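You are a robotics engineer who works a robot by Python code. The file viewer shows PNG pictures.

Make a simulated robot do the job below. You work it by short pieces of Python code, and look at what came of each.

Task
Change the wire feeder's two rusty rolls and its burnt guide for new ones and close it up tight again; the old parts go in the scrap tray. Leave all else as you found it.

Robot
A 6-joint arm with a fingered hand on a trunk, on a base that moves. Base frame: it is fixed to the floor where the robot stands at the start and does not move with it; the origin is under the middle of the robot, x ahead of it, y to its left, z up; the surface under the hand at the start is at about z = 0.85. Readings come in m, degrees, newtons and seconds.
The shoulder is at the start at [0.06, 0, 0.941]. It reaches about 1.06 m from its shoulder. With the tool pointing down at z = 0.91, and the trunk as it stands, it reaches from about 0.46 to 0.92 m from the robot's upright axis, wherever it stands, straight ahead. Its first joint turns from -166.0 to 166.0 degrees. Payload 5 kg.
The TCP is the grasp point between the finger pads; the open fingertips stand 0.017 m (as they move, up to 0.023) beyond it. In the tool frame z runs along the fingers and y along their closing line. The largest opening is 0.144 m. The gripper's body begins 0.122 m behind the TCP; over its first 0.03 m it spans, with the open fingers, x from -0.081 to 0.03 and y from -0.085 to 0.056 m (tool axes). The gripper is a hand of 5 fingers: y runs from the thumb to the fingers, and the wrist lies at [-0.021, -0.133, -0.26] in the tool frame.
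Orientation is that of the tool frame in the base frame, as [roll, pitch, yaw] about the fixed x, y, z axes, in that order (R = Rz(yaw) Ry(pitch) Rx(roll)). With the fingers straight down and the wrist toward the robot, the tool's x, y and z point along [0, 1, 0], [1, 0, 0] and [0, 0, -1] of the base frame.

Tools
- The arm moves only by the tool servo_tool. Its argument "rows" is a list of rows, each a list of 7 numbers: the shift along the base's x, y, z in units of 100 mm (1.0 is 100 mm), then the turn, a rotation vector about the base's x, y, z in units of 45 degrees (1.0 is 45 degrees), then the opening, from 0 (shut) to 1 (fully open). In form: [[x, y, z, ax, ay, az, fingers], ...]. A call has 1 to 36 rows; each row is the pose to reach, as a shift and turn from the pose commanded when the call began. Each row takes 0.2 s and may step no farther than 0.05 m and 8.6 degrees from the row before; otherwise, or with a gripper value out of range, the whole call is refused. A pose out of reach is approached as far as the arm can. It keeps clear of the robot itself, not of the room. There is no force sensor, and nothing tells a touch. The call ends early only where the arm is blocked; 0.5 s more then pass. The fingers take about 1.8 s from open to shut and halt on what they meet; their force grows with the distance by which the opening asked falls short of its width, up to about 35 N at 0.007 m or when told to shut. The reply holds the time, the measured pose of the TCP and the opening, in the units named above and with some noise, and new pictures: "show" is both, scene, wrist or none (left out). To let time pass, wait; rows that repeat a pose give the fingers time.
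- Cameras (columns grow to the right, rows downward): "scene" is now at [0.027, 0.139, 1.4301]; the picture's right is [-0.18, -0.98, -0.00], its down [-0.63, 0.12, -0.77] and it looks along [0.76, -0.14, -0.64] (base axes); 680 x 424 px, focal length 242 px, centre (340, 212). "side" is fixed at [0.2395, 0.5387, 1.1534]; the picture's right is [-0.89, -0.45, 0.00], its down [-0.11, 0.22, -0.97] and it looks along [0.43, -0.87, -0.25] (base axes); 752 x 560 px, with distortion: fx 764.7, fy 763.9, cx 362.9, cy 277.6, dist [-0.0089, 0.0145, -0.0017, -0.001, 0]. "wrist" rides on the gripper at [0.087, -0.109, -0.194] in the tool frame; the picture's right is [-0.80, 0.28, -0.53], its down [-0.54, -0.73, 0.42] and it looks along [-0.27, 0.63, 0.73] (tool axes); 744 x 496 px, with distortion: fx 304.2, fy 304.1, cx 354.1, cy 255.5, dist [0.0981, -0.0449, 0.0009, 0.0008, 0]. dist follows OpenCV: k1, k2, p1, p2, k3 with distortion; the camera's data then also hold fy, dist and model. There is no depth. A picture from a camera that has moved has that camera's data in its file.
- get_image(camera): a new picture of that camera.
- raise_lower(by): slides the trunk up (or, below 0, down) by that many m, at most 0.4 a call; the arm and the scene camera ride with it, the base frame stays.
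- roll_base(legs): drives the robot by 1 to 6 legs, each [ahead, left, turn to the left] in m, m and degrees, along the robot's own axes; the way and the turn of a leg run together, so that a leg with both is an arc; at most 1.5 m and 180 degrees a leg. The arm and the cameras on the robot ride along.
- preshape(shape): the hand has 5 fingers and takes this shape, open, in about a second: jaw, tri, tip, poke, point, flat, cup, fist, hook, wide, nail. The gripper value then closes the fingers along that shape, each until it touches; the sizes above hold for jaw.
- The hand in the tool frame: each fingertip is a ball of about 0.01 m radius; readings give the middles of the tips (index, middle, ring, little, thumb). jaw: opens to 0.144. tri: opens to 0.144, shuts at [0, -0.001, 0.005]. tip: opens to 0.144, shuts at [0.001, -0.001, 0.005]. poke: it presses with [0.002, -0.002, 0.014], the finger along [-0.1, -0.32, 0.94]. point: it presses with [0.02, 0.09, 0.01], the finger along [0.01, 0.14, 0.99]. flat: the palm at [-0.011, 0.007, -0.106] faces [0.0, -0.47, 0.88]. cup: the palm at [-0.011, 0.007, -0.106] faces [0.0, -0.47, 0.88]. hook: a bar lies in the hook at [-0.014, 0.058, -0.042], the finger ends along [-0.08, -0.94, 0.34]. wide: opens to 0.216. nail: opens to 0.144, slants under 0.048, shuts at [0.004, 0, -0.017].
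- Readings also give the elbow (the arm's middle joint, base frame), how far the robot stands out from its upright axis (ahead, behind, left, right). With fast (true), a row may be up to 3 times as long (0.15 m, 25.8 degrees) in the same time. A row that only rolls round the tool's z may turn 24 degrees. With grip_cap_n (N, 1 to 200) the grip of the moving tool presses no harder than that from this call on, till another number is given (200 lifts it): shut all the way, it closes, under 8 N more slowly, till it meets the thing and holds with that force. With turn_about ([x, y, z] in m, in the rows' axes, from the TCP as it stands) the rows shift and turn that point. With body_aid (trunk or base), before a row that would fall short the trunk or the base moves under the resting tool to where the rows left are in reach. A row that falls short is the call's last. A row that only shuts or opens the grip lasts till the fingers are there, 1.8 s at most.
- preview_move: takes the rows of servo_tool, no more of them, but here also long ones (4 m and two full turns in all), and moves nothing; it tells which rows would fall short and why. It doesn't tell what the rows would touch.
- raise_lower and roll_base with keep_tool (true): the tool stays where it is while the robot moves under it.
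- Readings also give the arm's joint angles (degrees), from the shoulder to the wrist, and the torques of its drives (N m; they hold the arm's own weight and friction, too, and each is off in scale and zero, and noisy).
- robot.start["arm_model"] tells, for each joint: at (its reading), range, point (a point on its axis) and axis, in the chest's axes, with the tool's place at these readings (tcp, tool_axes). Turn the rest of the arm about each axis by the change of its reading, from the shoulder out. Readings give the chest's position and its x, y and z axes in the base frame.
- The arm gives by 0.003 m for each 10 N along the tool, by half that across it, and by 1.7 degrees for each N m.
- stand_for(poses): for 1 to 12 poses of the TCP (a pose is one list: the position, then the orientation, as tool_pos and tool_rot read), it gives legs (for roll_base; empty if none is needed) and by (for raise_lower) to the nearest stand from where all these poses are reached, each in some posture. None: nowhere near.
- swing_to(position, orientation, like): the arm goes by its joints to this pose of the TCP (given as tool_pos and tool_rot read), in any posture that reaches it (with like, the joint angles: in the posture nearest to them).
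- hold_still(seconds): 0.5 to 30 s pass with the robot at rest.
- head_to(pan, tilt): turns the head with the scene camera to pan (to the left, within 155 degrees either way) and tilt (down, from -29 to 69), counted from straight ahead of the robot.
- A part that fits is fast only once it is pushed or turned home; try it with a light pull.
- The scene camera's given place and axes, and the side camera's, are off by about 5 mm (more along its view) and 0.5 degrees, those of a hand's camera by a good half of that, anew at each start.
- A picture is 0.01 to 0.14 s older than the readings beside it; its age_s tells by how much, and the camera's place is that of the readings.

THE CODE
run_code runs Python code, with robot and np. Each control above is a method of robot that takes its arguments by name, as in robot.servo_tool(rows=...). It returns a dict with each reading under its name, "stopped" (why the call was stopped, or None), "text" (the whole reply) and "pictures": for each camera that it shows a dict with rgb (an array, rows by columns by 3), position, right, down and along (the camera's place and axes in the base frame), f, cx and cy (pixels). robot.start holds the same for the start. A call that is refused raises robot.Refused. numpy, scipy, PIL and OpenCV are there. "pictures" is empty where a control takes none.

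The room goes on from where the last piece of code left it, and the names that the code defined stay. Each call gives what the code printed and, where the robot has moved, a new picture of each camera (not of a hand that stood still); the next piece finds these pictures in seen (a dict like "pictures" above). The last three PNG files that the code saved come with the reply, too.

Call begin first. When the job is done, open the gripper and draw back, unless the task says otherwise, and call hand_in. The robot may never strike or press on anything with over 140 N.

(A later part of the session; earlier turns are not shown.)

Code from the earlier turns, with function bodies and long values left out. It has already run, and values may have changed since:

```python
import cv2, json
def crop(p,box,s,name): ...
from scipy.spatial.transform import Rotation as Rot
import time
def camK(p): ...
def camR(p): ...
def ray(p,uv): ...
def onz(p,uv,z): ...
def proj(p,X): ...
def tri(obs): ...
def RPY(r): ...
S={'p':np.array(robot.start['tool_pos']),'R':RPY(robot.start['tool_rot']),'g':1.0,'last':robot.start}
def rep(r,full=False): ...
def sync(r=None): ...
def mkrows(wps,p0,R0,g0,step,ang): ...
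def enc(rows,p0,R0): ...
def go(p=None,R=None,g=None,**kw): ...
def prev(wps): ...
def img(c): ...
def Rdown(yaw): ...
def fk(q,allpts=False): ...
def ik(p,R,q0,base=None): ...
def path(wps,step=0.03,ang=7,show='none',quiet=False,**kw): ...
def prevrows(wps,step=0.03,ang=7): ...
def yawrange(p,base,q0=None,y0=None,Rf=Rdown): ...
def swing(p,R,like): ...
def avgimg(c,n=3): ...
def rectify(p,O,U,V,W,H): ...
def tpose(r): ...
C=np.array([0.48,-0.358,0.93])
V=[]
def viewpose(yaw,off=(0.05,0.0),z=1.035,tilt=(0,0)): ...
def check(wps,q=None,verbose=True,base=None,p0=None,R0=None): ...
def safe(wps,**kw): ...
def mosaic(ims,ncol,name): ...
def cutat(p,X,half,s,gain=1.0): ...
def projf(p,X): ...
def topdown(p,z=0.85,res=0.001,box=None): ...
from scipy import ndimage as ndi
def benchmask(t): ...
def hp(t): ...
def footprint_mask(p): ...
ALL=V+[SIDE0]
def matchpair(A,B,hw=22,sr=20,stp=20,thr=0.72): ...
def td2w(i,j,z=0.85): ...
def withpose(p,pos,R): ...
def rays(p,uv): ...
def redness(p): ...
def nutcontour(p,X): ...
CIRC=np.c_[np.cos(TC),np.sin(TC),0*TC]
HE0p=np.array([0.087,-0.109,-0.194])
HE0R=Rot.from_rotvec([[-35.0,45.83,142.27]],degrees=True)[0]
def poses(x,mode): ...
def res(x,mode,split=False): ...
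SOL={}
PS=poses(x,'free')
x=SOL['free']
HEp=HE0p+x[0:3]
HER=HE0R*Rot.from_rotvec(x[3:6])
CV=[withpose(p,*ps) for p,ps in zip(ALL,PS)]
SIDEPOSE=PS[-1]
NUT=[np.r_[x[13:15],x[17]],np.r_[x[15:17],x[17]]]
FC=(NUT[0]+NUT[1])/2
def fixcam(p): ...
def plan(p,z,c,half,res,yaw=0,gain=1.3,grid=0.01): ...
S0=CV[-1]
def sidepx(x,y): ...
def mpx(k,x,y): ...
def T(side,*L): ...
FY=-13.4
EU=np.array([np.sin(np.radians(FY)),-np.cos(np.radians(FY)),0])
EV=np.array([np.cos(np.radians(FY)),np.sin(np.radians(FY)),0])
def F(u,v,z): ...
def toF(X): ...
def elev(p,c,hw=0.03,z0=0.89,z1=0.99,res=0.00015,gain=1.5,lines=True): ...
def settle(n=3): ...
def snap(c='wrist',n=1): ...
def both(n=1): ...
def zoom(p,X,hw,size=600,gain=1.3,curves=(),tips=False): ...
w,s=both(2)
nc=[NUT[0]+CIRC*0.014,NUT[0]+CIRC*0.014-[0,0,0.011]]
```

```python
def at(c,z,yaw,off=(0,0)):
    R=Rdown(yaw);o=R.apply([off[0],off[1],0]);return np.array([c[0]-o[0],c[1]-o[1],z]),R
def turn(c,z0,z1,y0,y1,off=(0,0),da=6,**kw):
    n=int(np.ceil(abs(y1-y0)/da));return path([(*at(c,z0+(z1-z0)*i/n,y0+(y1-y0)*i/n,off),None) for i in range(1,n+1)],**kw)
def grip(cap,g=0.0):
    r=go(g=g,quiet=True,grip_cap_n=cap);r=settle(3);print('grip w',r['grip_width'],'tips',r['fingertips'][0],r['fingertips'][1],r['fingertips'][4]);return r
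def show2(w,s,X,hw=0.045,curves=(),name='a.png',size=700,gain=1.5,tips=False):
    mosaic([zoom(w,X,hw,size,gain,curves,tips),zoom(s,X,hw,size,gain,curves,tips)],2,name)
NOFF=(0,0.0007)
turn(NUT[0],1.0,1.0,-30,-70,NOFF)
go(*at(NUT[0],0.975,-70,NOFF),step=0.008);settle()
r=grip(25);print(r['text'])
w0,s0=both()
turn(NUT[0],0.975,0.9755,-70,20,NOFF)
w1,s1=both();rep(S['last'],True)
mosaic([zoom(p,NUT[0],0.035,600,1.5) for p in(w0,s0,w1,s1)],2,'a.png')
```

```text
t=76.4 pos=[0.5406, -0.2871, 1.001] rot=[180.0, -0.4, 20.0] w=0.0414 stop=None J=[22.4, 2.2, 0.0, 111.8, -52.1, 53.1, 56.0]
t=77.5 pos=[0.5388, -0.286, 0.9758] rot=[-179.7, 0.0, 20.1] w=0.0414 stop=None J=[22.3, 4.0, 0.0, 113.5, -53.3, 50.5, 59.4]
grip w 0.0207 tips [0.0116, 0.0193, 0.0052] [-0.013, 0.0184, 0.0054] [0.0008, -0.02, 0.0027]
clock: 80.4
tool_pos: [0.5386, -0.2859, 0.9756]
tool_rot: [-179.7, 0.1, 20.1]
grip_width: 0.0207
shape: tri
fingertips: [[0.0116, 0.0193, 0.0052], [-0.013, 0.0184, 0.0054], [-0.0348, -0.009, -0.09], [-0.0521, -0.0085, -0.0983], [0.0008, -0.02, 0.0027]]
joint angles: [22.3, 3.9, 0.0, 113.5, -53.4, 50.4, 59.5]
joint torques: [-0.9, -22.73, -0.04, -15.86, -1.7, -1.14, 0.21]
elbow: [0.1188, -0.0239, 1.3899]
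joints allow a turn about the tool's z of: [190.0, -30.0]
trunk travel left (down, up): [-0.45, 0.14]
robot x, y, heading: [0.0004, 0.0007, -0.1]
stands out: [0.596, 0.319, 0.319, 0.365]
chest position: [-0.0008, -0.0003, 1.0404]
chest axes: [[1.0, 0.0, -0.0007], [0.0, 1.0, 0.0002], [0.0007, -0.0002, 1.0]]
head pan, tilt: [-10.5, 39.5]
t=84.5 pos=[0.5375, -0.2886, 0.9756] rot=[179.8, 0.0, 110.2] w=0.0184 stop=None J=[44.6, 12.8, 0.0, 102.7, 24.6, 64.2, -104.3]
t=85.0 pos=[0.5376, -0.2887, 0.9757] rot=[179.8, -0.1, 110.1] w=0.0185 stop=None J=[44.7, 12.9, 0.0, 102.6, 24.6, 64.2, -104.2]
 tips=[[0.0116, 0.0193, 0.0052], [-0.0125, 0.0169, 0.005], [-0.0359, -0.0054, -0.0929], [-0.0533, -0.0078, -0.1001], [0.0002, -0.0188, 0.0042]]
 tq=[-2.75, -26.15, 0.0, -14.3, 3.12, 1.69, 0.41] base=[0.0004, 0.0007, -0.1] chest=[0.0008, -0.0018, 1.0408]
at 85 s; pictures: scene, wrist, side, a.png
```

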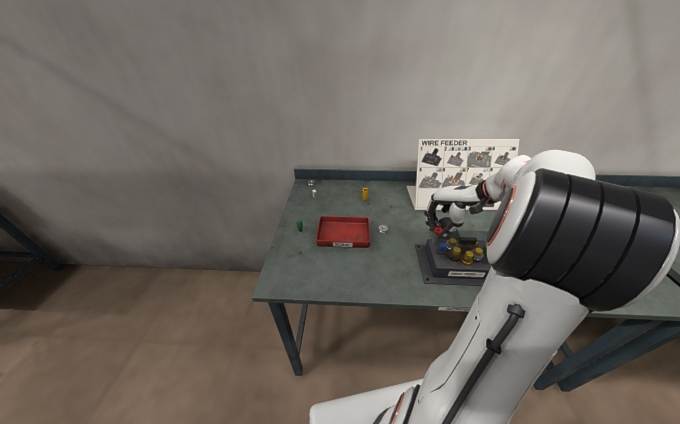

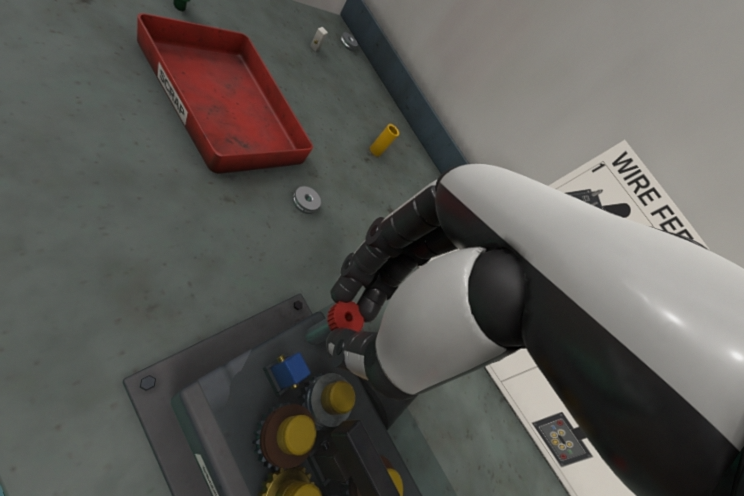

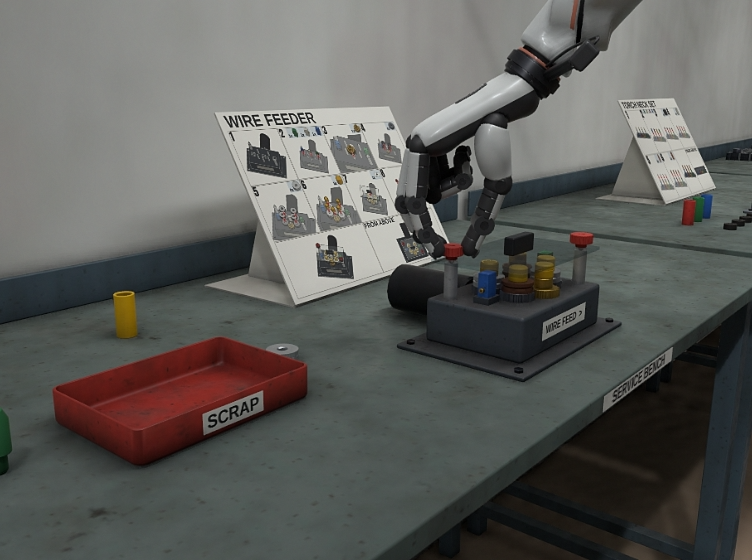

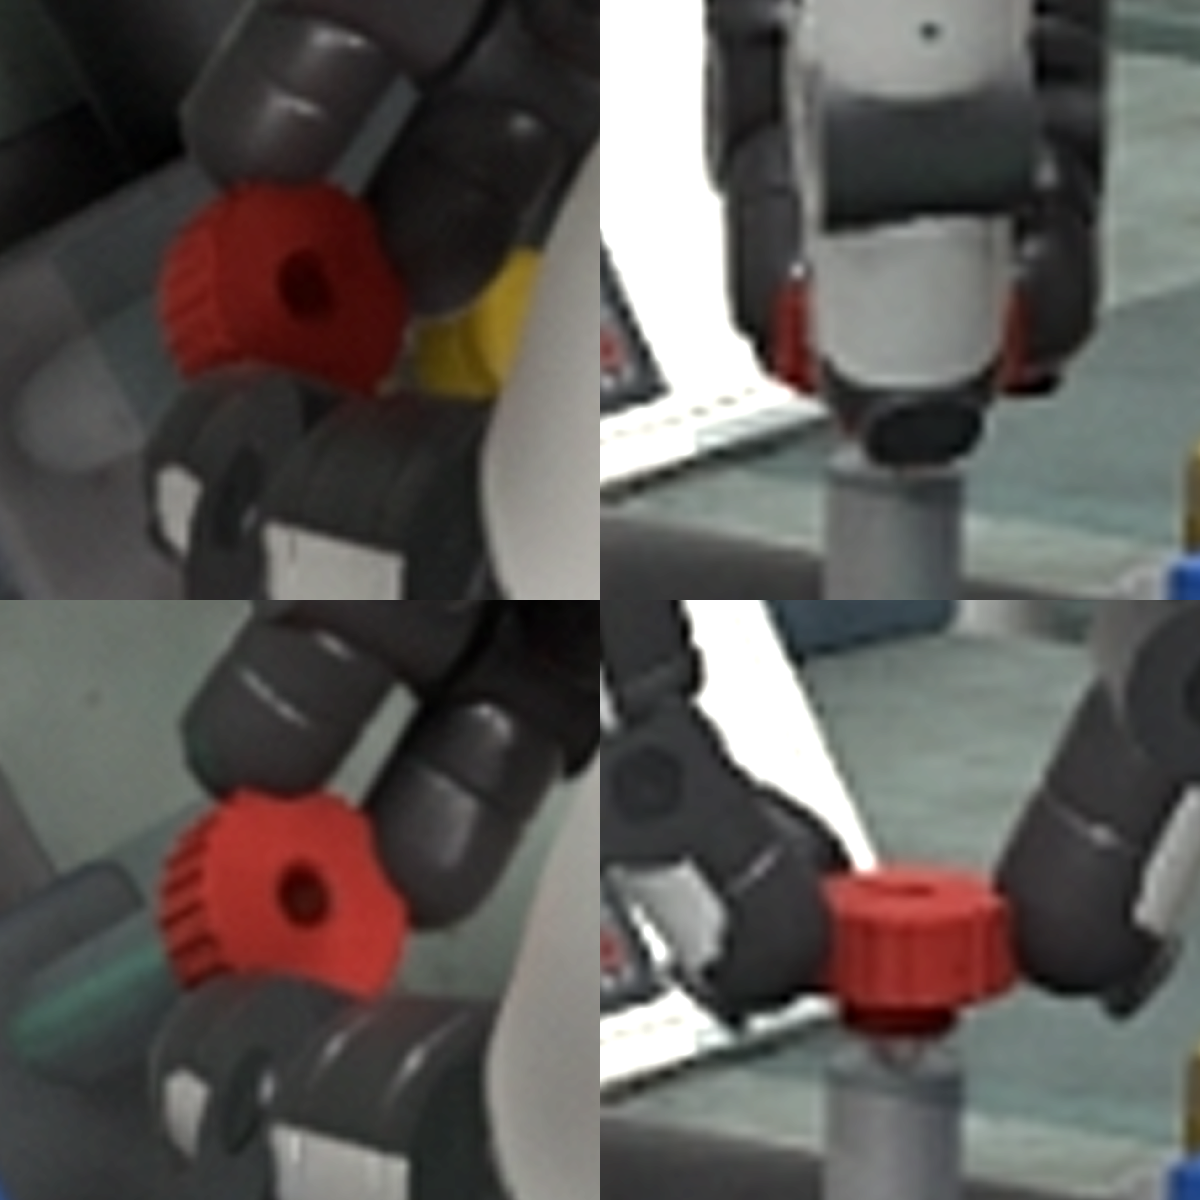

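```python
def nutprof(s,c):
    e=elev(s,c,hw=0.008,z0=0.95,z1=1.0,res=0.0001,gain=1,lines=False).astype('f4')
    r=((e[...,0]-e[...,1])).mean(1);return r
def nuth(s,k):
    r=nutprof(s,NUT[k]);z=1.0-np.arange(len(r))*1e-4
    m=r>0.5*np.percentile(r,85);i=np.nonzero(m)[0]
    r0=nutprof(S0,NUT[k]);best=[]
    for d in range(-10,150):
        a=np.roll(r0,-d);best.append(np.corrcoef(a,r)[0,1])
    return 'top %.4f bot %.4f rise %.1f mm'%(z[i[0]],z[i[-1]],(np.argmax(best)-10)/10)
go(g=0.3);w2,s2=both(2)
print(nuth(S0,0),'|',nuth(s1,0),'|',nuth(s2,0))
mosaic([elev(p,NUT[0],0.025,0.94,0.99,0.0001) for p in(S0,s1,s2)],3,'a.png')
```

```text
t=86.7 pos=[0.5385, -0.2883, 0.975] rot=[179.9, 0.0, 109.9] w=0.0443 stop=None J=[44.6, 12.8, 0.0, 102.6, 24.4, 64.2, -103.9]
top 0.9763 bot 0.9592 rise 0.0 mm | top 0.9763 bot 0.9592 rise 0.0 mm | top 0.9763 bot 0.9593 rise 0.0 mm
at 87 s; pictures: scene, wrist, side, a.png
```

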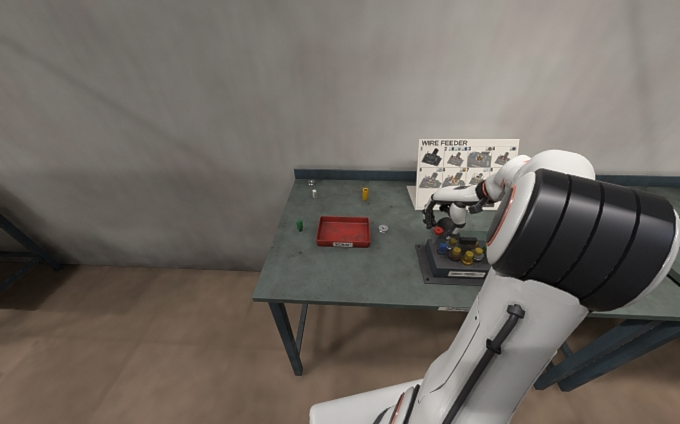

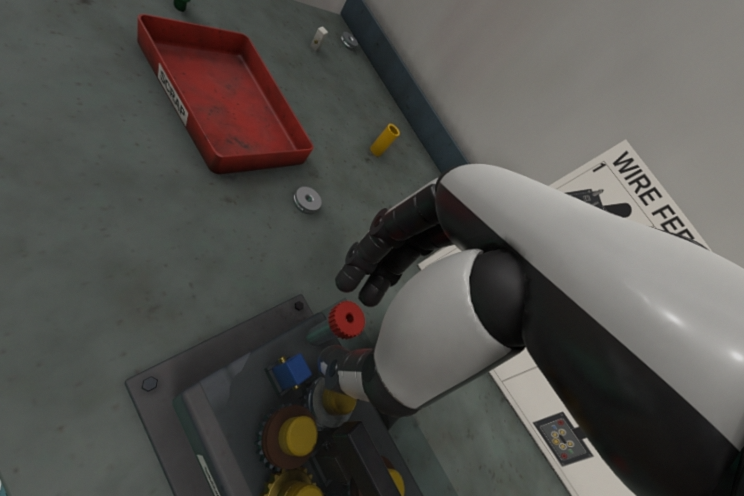

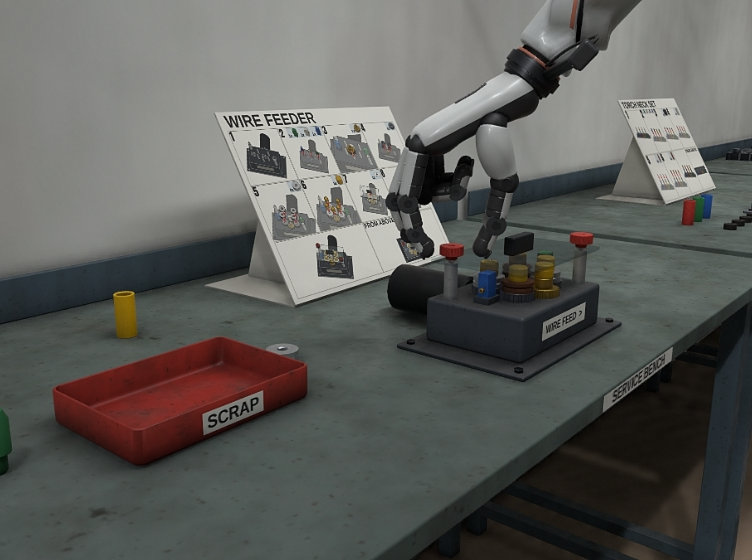

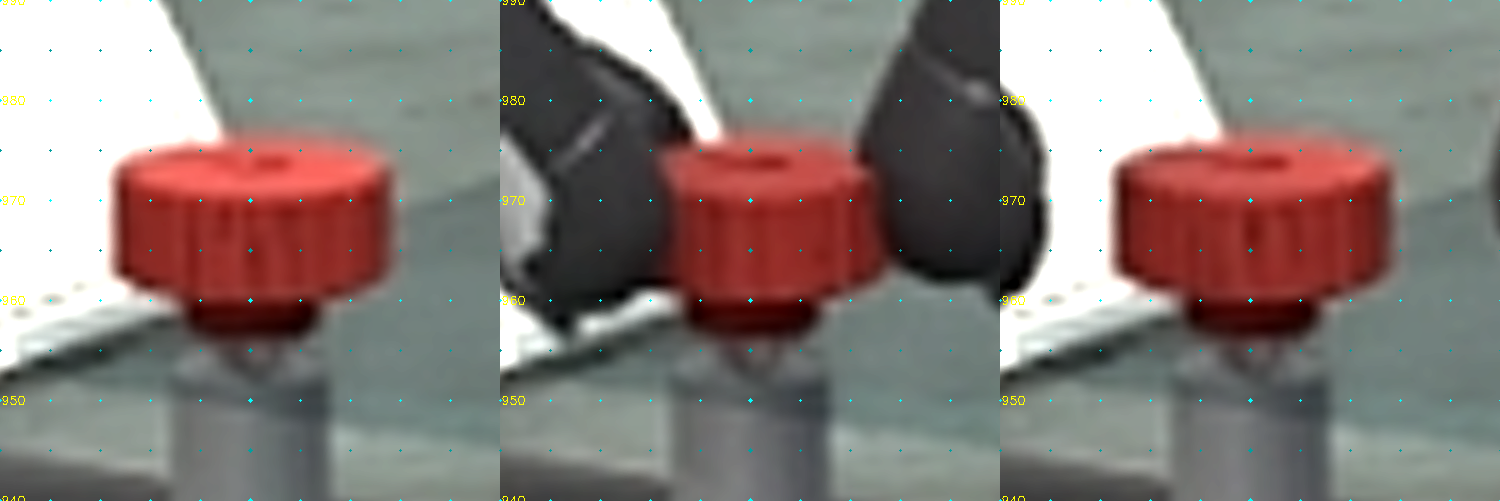

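```python
def knurl(p,c,z=0.9735,r=0.0133,ns=range(14,34),arc=None,ret=False):
    th=np.linspace(0,2*np.pi,720,endpoint=False)
    X=np.c_[c[0]+r*np.cos(th),c[1]+r*np.sin(th),z+0*th];uv=projf(p,X)
    f=p['rgb'].astype('f4');v=ndi.map_coordinates(f[...,0]-f[...,1],[uv[:,1],uv[:,0]],order=3)
    v=v-ndi.gaussian_filter1d(v,25,mode='wrap')
    if arc is not None:v=v*(np.cos(th-np.radians(arc[0]))>np.cos(np.radians(arc[1])))
    A={n:(v*np.exp(-1j*n*th)).mean() for n in ns}
    n=max(A,key=lambda n:abs(A[n]));return n,round(abs(A[n]),2),round(float((-np.degrees(np.angle(A[n]))/n)%(360/n)),1)
for k in (4,5,6,7):print('L',k,knurl(CV[k],NUT[0]))
for k in (1,2,3):print('R',k,knurl(CV[k],NUT[1]))
def sideknurl(p,c,z=0.968,n=24,hw=50):
    d=p['position']-c;a0=np.arctan2(d[1],d[0]);th=a0+np.radians(np.linspace(-hw,hw,200));out=0
    for zz in(z-.002,z,z+.002):
        uv=projf(p,np.c_[c[0]+.0135*np.cos(th),c[1]+.0135*np.sin(th),zz+0*th]);v=ndi.map_coordinates(p['rgb'][...,0].astype('f4'),[uv[:,1],uv[:,0]],order=3)
        v=v-ndi.gaussian_filter1d(v,14);out=out+(v*np.hanning(200)*np.exp(-1j*n*th)).mean()
    return round(abs(out),2),round(float((-np.degrees(np.angle(out))/n)%(360/n)),1)
for n in(20,22,24):print(n,[sideknurl(p,NUT[0],n=n) for p in(S0,s1,s2)])
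```

```text
L 4 (24, np.float64(1.85), 6.0)
L 5 (24, np.float64(3.16), 6.2)
L 6 (24, np.float64(2.58), 6.3)
L 7 (24, np.float64(2.28), 6.3)
R 1 (24, np.float64(1.98), 6.0)
R 2 (24, np.float64(3.51), 6.2)
R 3 (24, np.float64(3.55), 5.8)
20 [(np.float64(1.25), 12.2), (np.float64(1.73), 14.6), (np.float64(2.98), 12.7)]
22 [(np.float64(1.82), 6.5), (np.float64(1.67), 6.7), (np.float64(2.99), 5.9)]
24 [(np.float64(2.57), 0.6), (np.float64(1.54), 0.5), (np.float64(2.81), 0.2)]
at 87 s; pictures: none, as the robot has not moved
```

```python
turn(NUT[0],0.975,0.975,20,0,NOFF,quiet=True);settle();print(S['last']['joint torques'])
grip(200)
w,s=both();print(0,sideknurl(s,NUT[0],hw=40),S['last']['joint torques'])
L=[]
for y in(4,8,12,16,20,25,31,38):
    go(*at(NUT[0],0.975,y,NOFF),quiet=True);w,s=both();L.append((w,s))
    print(y,sideknurl(s,NUT[0],hw=40),nuth(s,0),S['last']['joint torques'],S['last']['tool_rot'],S['last']['grip_width'])
mosaic([zoom(w,NUT[0],0.022,400,1.5) for w,s in L],4,'a.png')
```

```text
[-0.64, -22.68, 0.02, -15.0, 1.61, -0.22, 0.12]
grip w 0.0165 tips [0.0135, 0.0171, 0.0051] [-0.0113, 0.0181, 0.0059] [0.0013, -0.0177, 0.0036]
0 (np.float64(3.43), 0.5) [-1.09, -25.32, 0.14, -16.76, 2.29, -0.53, 0.14]
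4 (np.float64(1.73), 3.0) top 0.9764 bot 0.9593 rise 0.1 mm [-0.96, -25.22, 0.37, -17.03, 2.52, -0.32, 0.15] [-180.0, -0.1, 94.1] 0.0165
8 (np.float64(2.76), 7.6) top 0.9764 bot 0.9590 rise 0.0 mm [-1.58, -25.39, 0.23, -16.68, 2.83, 0.11, 0.2] [-179.9, 0.1, 98.0] 0.0165
12 (np.float64(1.88), 11.0) top 0.9764 bot 0.9591 rise 0.1 mm [-1.67, -25.72, 0.16, -16.61, 2.82, 0.31, 0.21] [-179.9, 0.2, 102.3] 0.0159
16 (np.float64(2.51), 14.4) top 0.9766 bot 0.9589 rise 0.2 mm [-1.23, -26.43, -0.08, -16.78, 3.01, 0.39, 0.14] [-179.8, 0.2, 106.3] 0.0159
20 (np.float64(0.85), 3.5) top 0.9766 bot 0.9590 rise 0.2 mm [-1.32, -26.98, 0.26, -16.67, 3.15, 0.37, 0.15] [179.9, -0.2, 110.1] 0.0159
25 (np.float64(0.7), 10.3) top 0.9767 bot 0.9586 rise 0.3 mm [-1.57, -26.24, -0.13, -15.45, 3.16, 0.76, 0.1] [-179.9, -0.1, 114.9] 0.0156
31 (np.float64(1.21), 13.5) top 0.9769 bot 0.9593 rise 0.5 mm [-1.48, -27.17, 0.2, -15.69, 3.25, 0.8, 0.12] [-179.9, 0.0, 121.0] 0.0156
38 (np.float64(0.99), 6.1) top 0.9769 bot 0.9595 rise 0.6 mm [-1.43, -28.64, -0.1, -15.41, 3.07, 0.9, 0.14] [-179.8, 0.1, 127.8] 0.0162
at 102 s; pictures: scene, wrist, side, a.png
```

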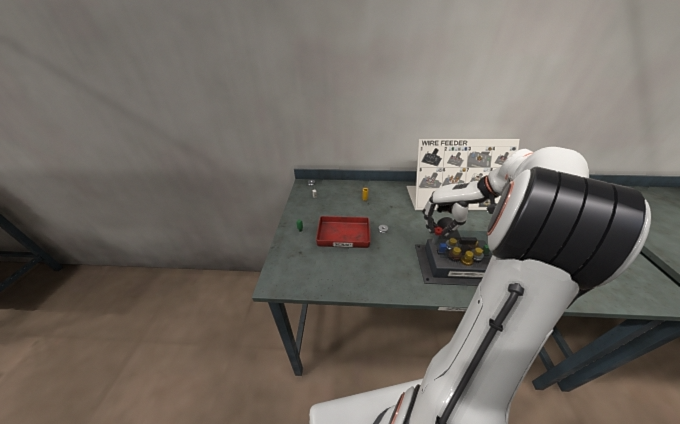

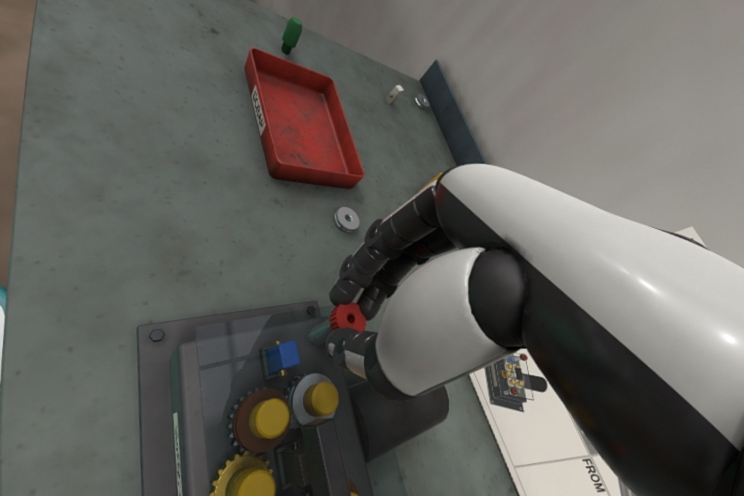

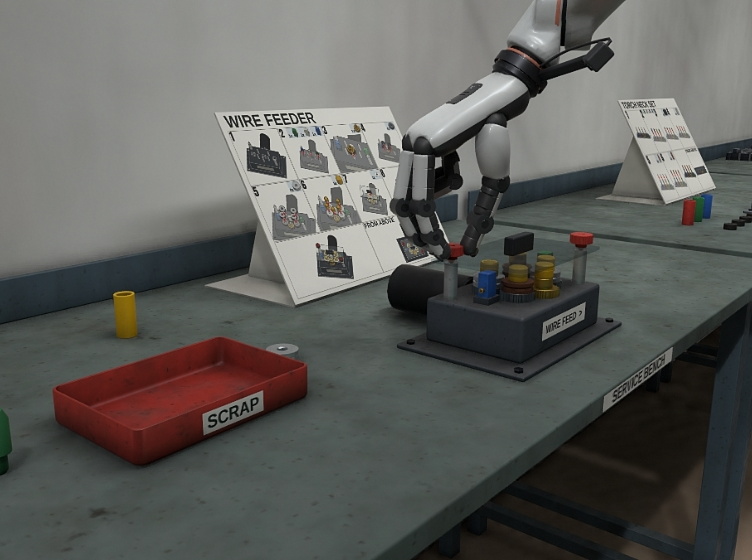

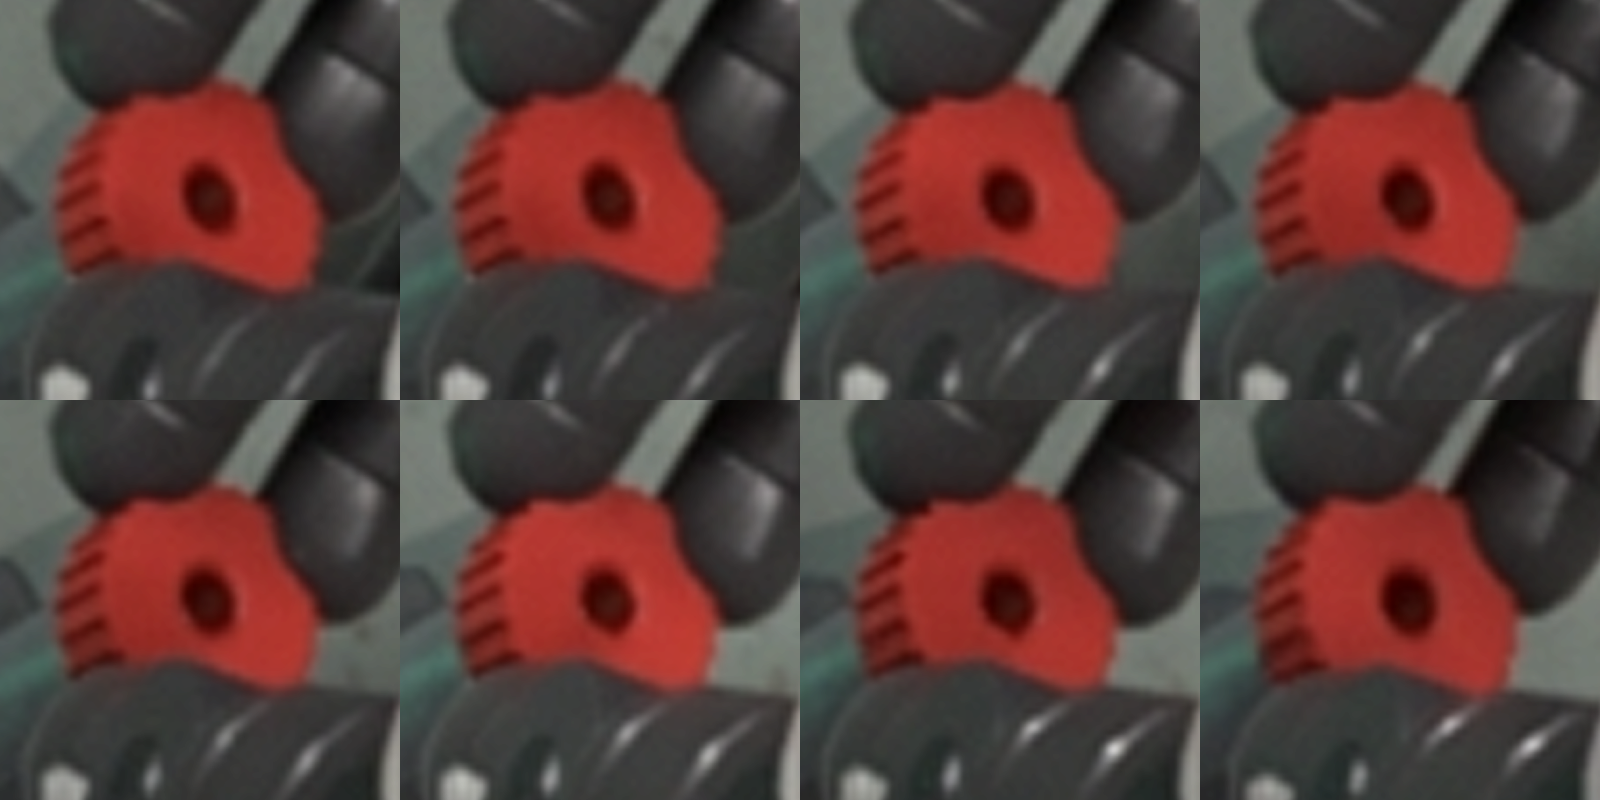

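```python
go(g=0.3,quiet=True)
turn(NUT[0],0.975,0.977,38,20,NOFF,quiet=True);w,s=both(2);print('after 38',nuth(s,0))
turn(NUT[0],0.977,0.9765,20,-100,NOFF,quiet=True);settle()
grip(15)
turn(NUT[0],0.9765,0.978,-100,20,NOFF)
w,s=both(2);print('after 158',nuth(s,0),S['last']['joint torques'])
show2(w,s,NUT[0],0.035)
```

```text
after 38 top 0.9764 bot 0.9594 rise 0.1 mm
grip w 0.0171 tips [0.0126, 0.0185, 0.0064] [-0.0132, 0.0158, 0.0057] [-0.0004, -0.0205, 0.0045]
t=118.4 pos=[0.538, -0.2895, 0.9773] rot=[179.8, 0.6, 110.0] w=0.0172 stop=None J=[44.5, 12.3, 0.0, 102.8, 24.5, 63.7, -103.9]
after 158 top 0.9766 bot 0.9596 rise 0.3 mm [-1.91, -25.14, 0.13, -13.27, 2.4, 1.9, 0.45]
at 119 s; pictures: scene, wrist, side, a.png
```

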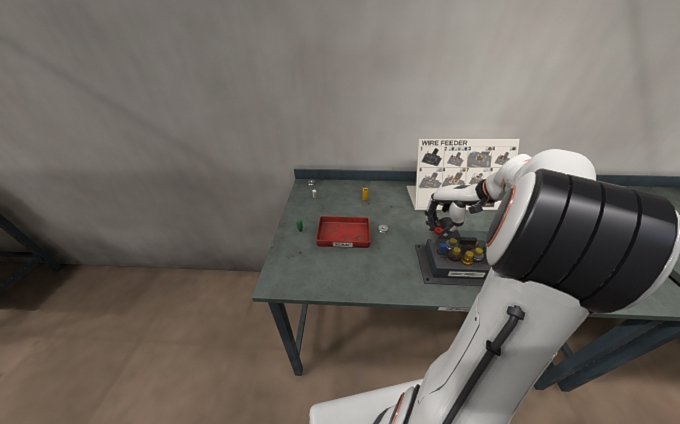

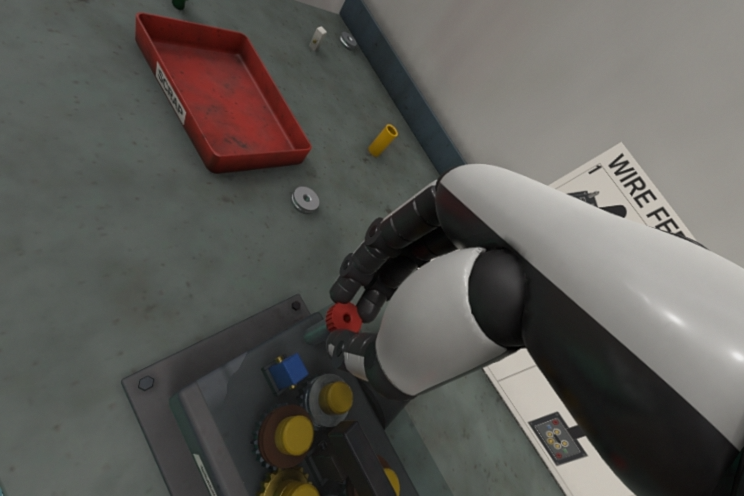

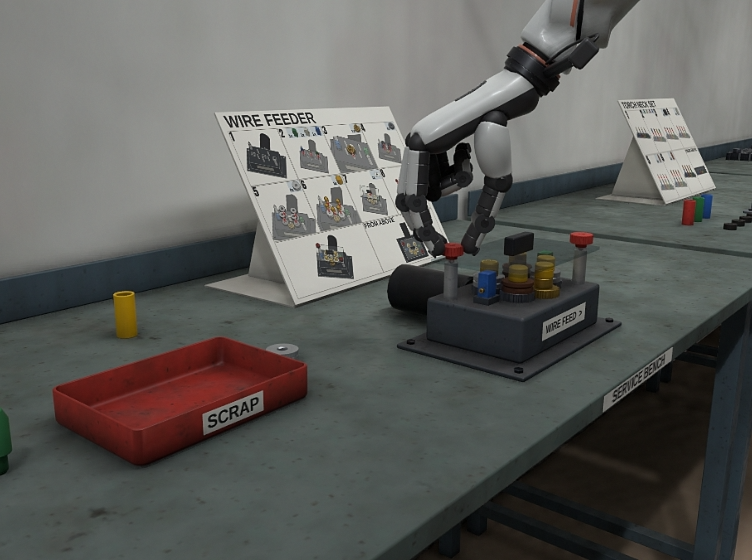

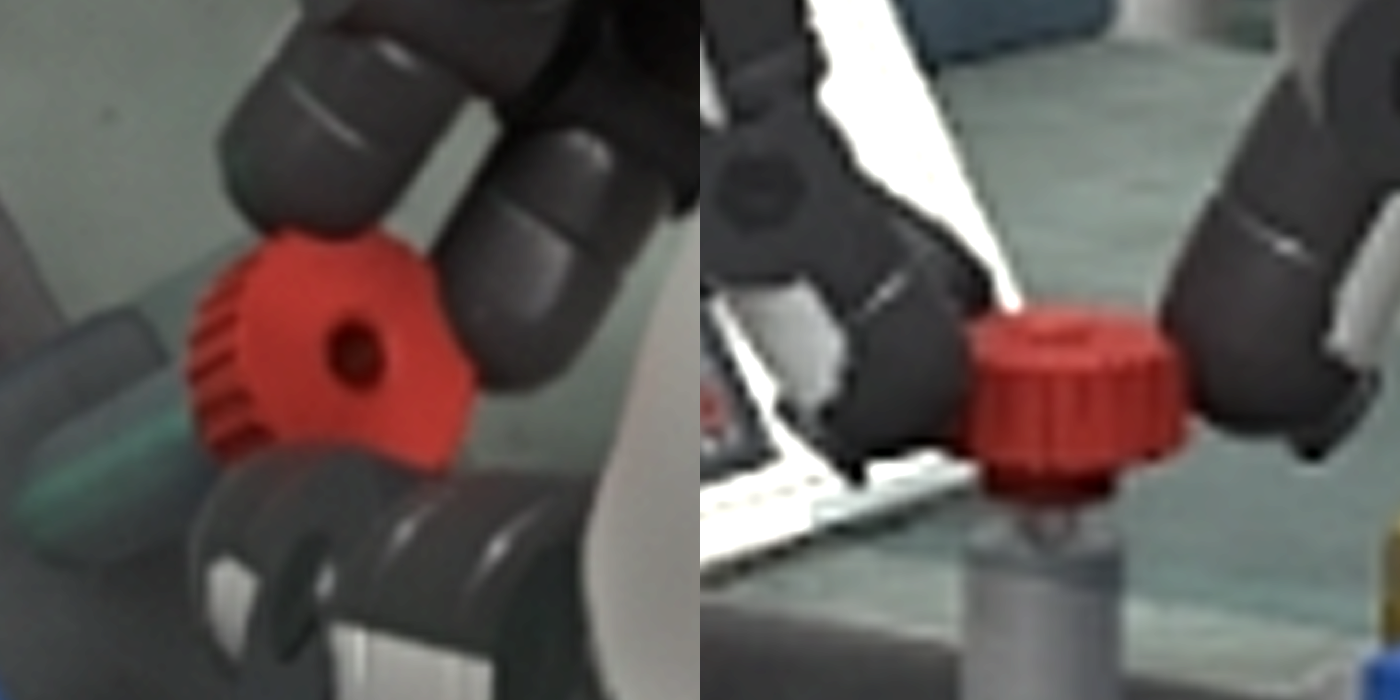

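```python
def nutrise(s,k):
    r=nutprof(s,NUT[k]);r0=nutprof(S0,NUT[k]);z=np.arange(len(r))
    ds=np.arange(-10,170,0.25);c=[np.corrcoef(np.interp(z+d,z,r0),r)[0,1] for d in ds]
    return ds[int(np.argmax(c))]*1e-4
def yawnow(): return (S['R'].as_euler('xyz',degrees=True)[2]-90+180)%360-180
t0=time.time()
go(g=0.3,quiet=True);w,s=both(2);print('open',nutrise(s,0)*1e3,sideknurl(s,NUT[0]))
for i in range(2):
    h=nutrise(s,0)
    turn(NUT[0],0.9755+h,0.9755+h,yawnow(),-130,NOFF,da=7.5,quiet=True);settle()
    grip(200)
    turn(NUT[0],0.9755+h,0.976+h,-130,23,NOFF,quiet=True);settle();print(S['last']['joint torques'])
    go(g=0.3,quiet=True);w,s=both(2);print('rise',nutrise(s,0)*1e3,sideknurl(s,NUT[0]))
print(time.time()-t0)
show2(w,s,NUT[0],0.035)
```

```text
open 0.45000000000000007 (np.float64(2.99), 11.3)
grip w 0.0158 tips [0.0128, 0.0167, 0.0046] [-0.0126, 0.0151, 0.0047] [-0.0006, -0.0195, 0.0037]
[-1.45, -26.11, 0.22, -13.28, 2.23, 1.8, 0.37]
rise 0.875 (np.float64(1.79), 1.0)
grip w 0.0156 tips [0.0132, 0.017, 0.0059] [-0.0122, 0.0152, 0.0052] [-0.0004, -0.0213, 0.0042]
[-1.1, -26.04, 0.17, -13.26, 1.95, 1.65, 0.35]
rise 1.2750000000000001 (np.float64(2.07), 0.3)
74.25560307502747
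at 164 s; pictures: scene, wrist, side, a.png
```

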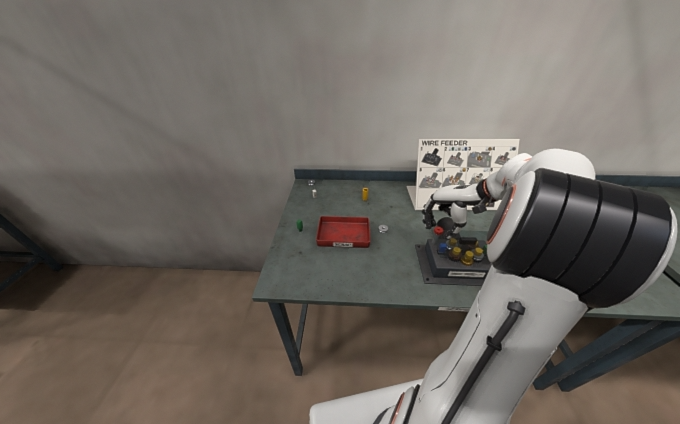

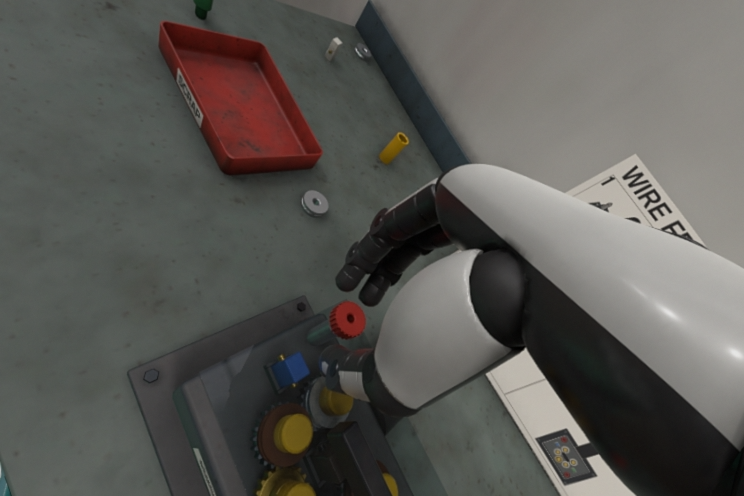

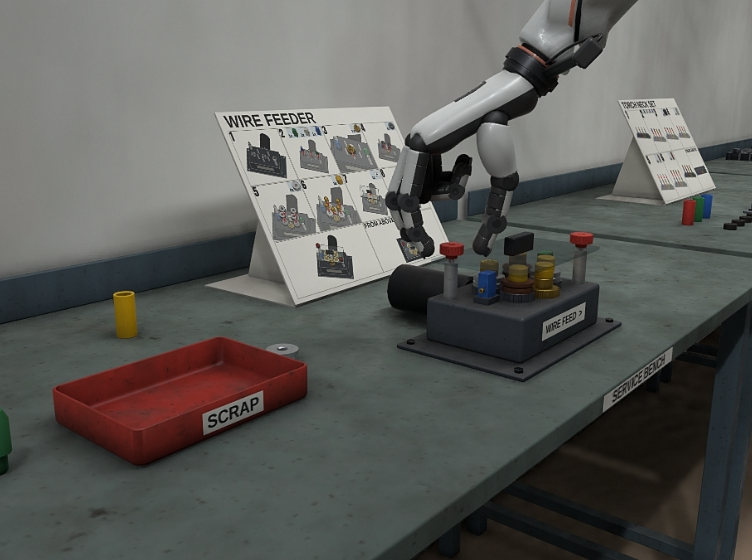

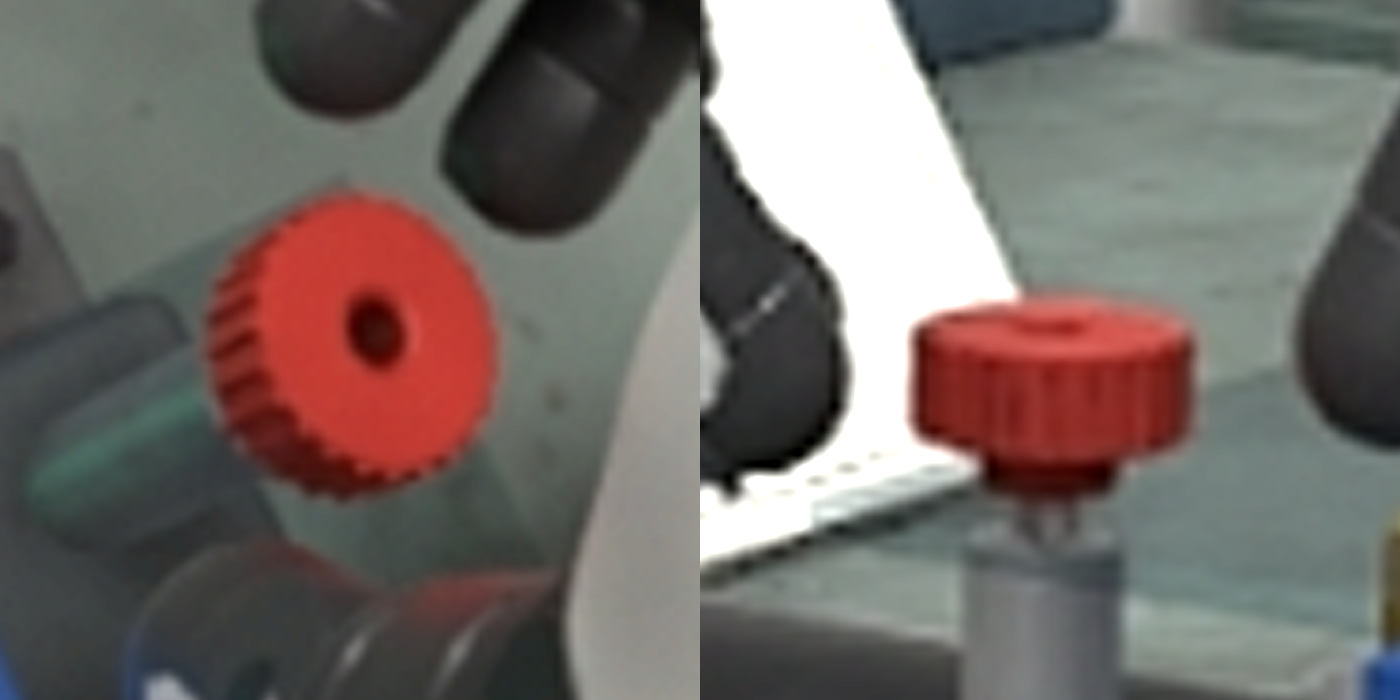

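```python
print(check([(*at(NUT[0],0.977,y,NOFF),None) for y in(-40,-100,-165)]))
LOG={0:[],1:[]}
def unscrew(k,h,n,y0=-160,y1=23,cap=20):
    for i in range(n):
        z=0.9752+h
        turn(NUT[k],z,z,S['yaw'],y0,NOFF,da=7.5,quiet=True);settle(2)
        go(g=0,quiet=True,grip_cap_n=cap);settle(2)
        turn(NUT[k],z,z+(y1-y0)/360e3,y0,y1,NOFF,quiet=True);S['yaw']=y1
        w,s=both();h1=nutrise(s,k)
        go(S['p']+[0,0,0.003],quiet=True);w,s=both();h2=nutrise(s,k)
        print('stroke rise %.2f pulled %.2f'%(h1*1e3,h2*1e3),'w',S['last']['grip_width'],end=' ')
        if h2-h1>0.0015: print('FREE');return h2,True,w,s
        go(S['p']-[0,0,0.003],quiet=True);go(g=0.3,quiet=True);w,s=both(2);hn=nutrise(s,k);print('open %.2f'%(hn*1e3));LOG[k].append(hn)
        if hn-h<0.0002: return hn,False,w,s
        h=hn
    return h,False,w,s
S['yaw']=23
h,free,w,s=unscrew(0,0.00128,4)
show2(w,s,NUT[0],0.035)
```

```text
ok err 0.0000 jump 19 min [  17.    0.    0.   69.  -71.   29. -107.] max [ 45.  36.   0. 118.  26. 133.  95.]
True
stroke rise 2.00 pulled 2.00 w 0.0175 open 1.93
stroke rise 2.48 pulled 2.50 w 0.0142 open 2.45
stroke rise 3.03 pulled 3.05 w 0.0164 open 2.93
stroke rise 3.45 pulled 3.45 w 0.0177 open 3.35
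at 264 s; pictures: scene, wrist, side, a.png
```

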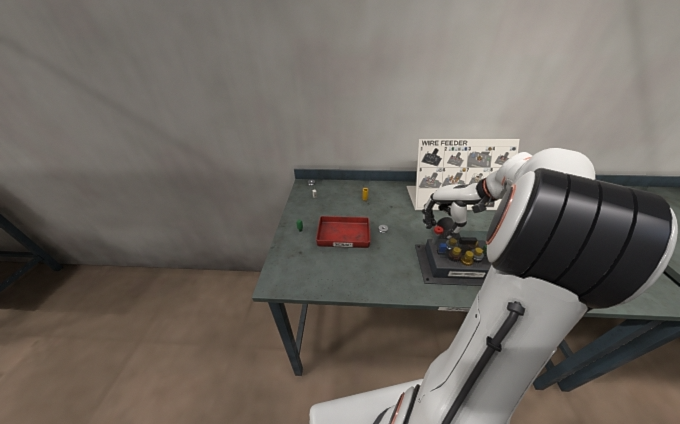

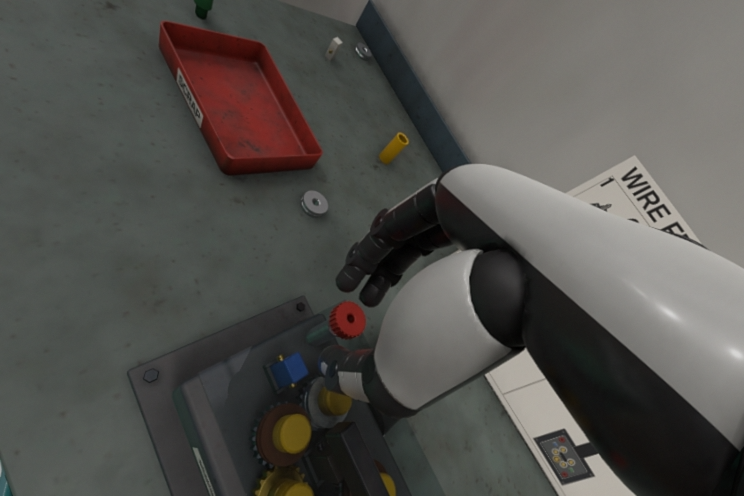

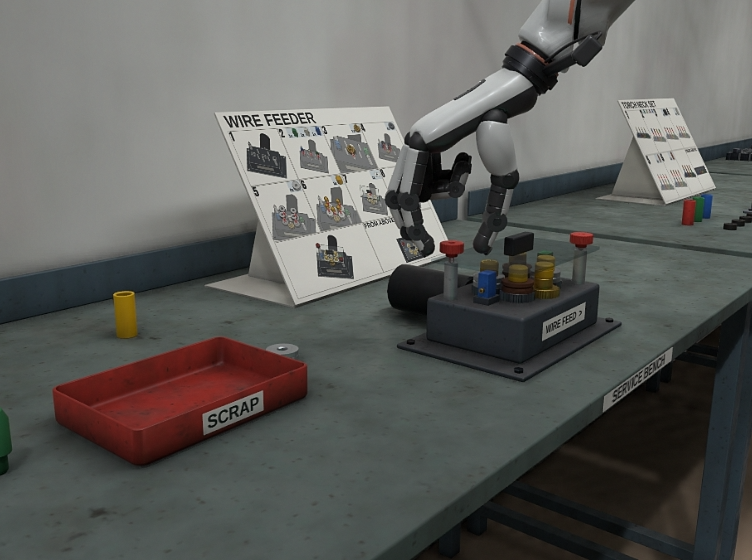

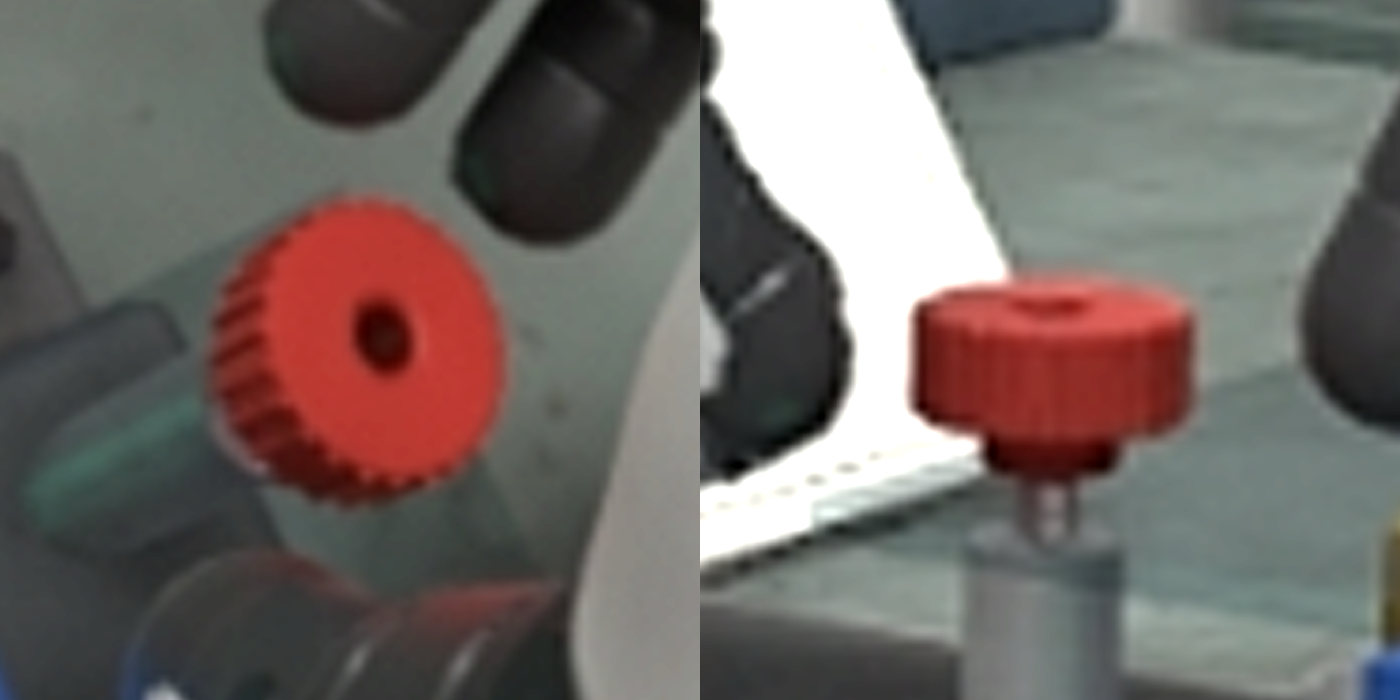

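```python
print(T(None,(6,1212,969),(5,539,855)),T(None,(2,1141,417),(1,766,458),(3,1964,484)))
h,free,w,s=unscrew(0,h,4)
show2(w,s,NUT[0],0.035)
```

```text
(array([ 0.5394, -0.2873,  0.9652]), [0.0003, 0.0003]) (array([ 0.4192, -0.4279,  0.9648]), [0.0002, 0.0002, 0.0002])
stroke rise 3.98 pulled 4.00 w 0.0179 open 3.93
stroke rise 4.50 pulled 4.58 w 0.0155 open 4.45
stroke rise 5.35 pulled 7.98 w 0.0167 FREE
at 337 s; pictures: scene, wrist, side, a.png
```

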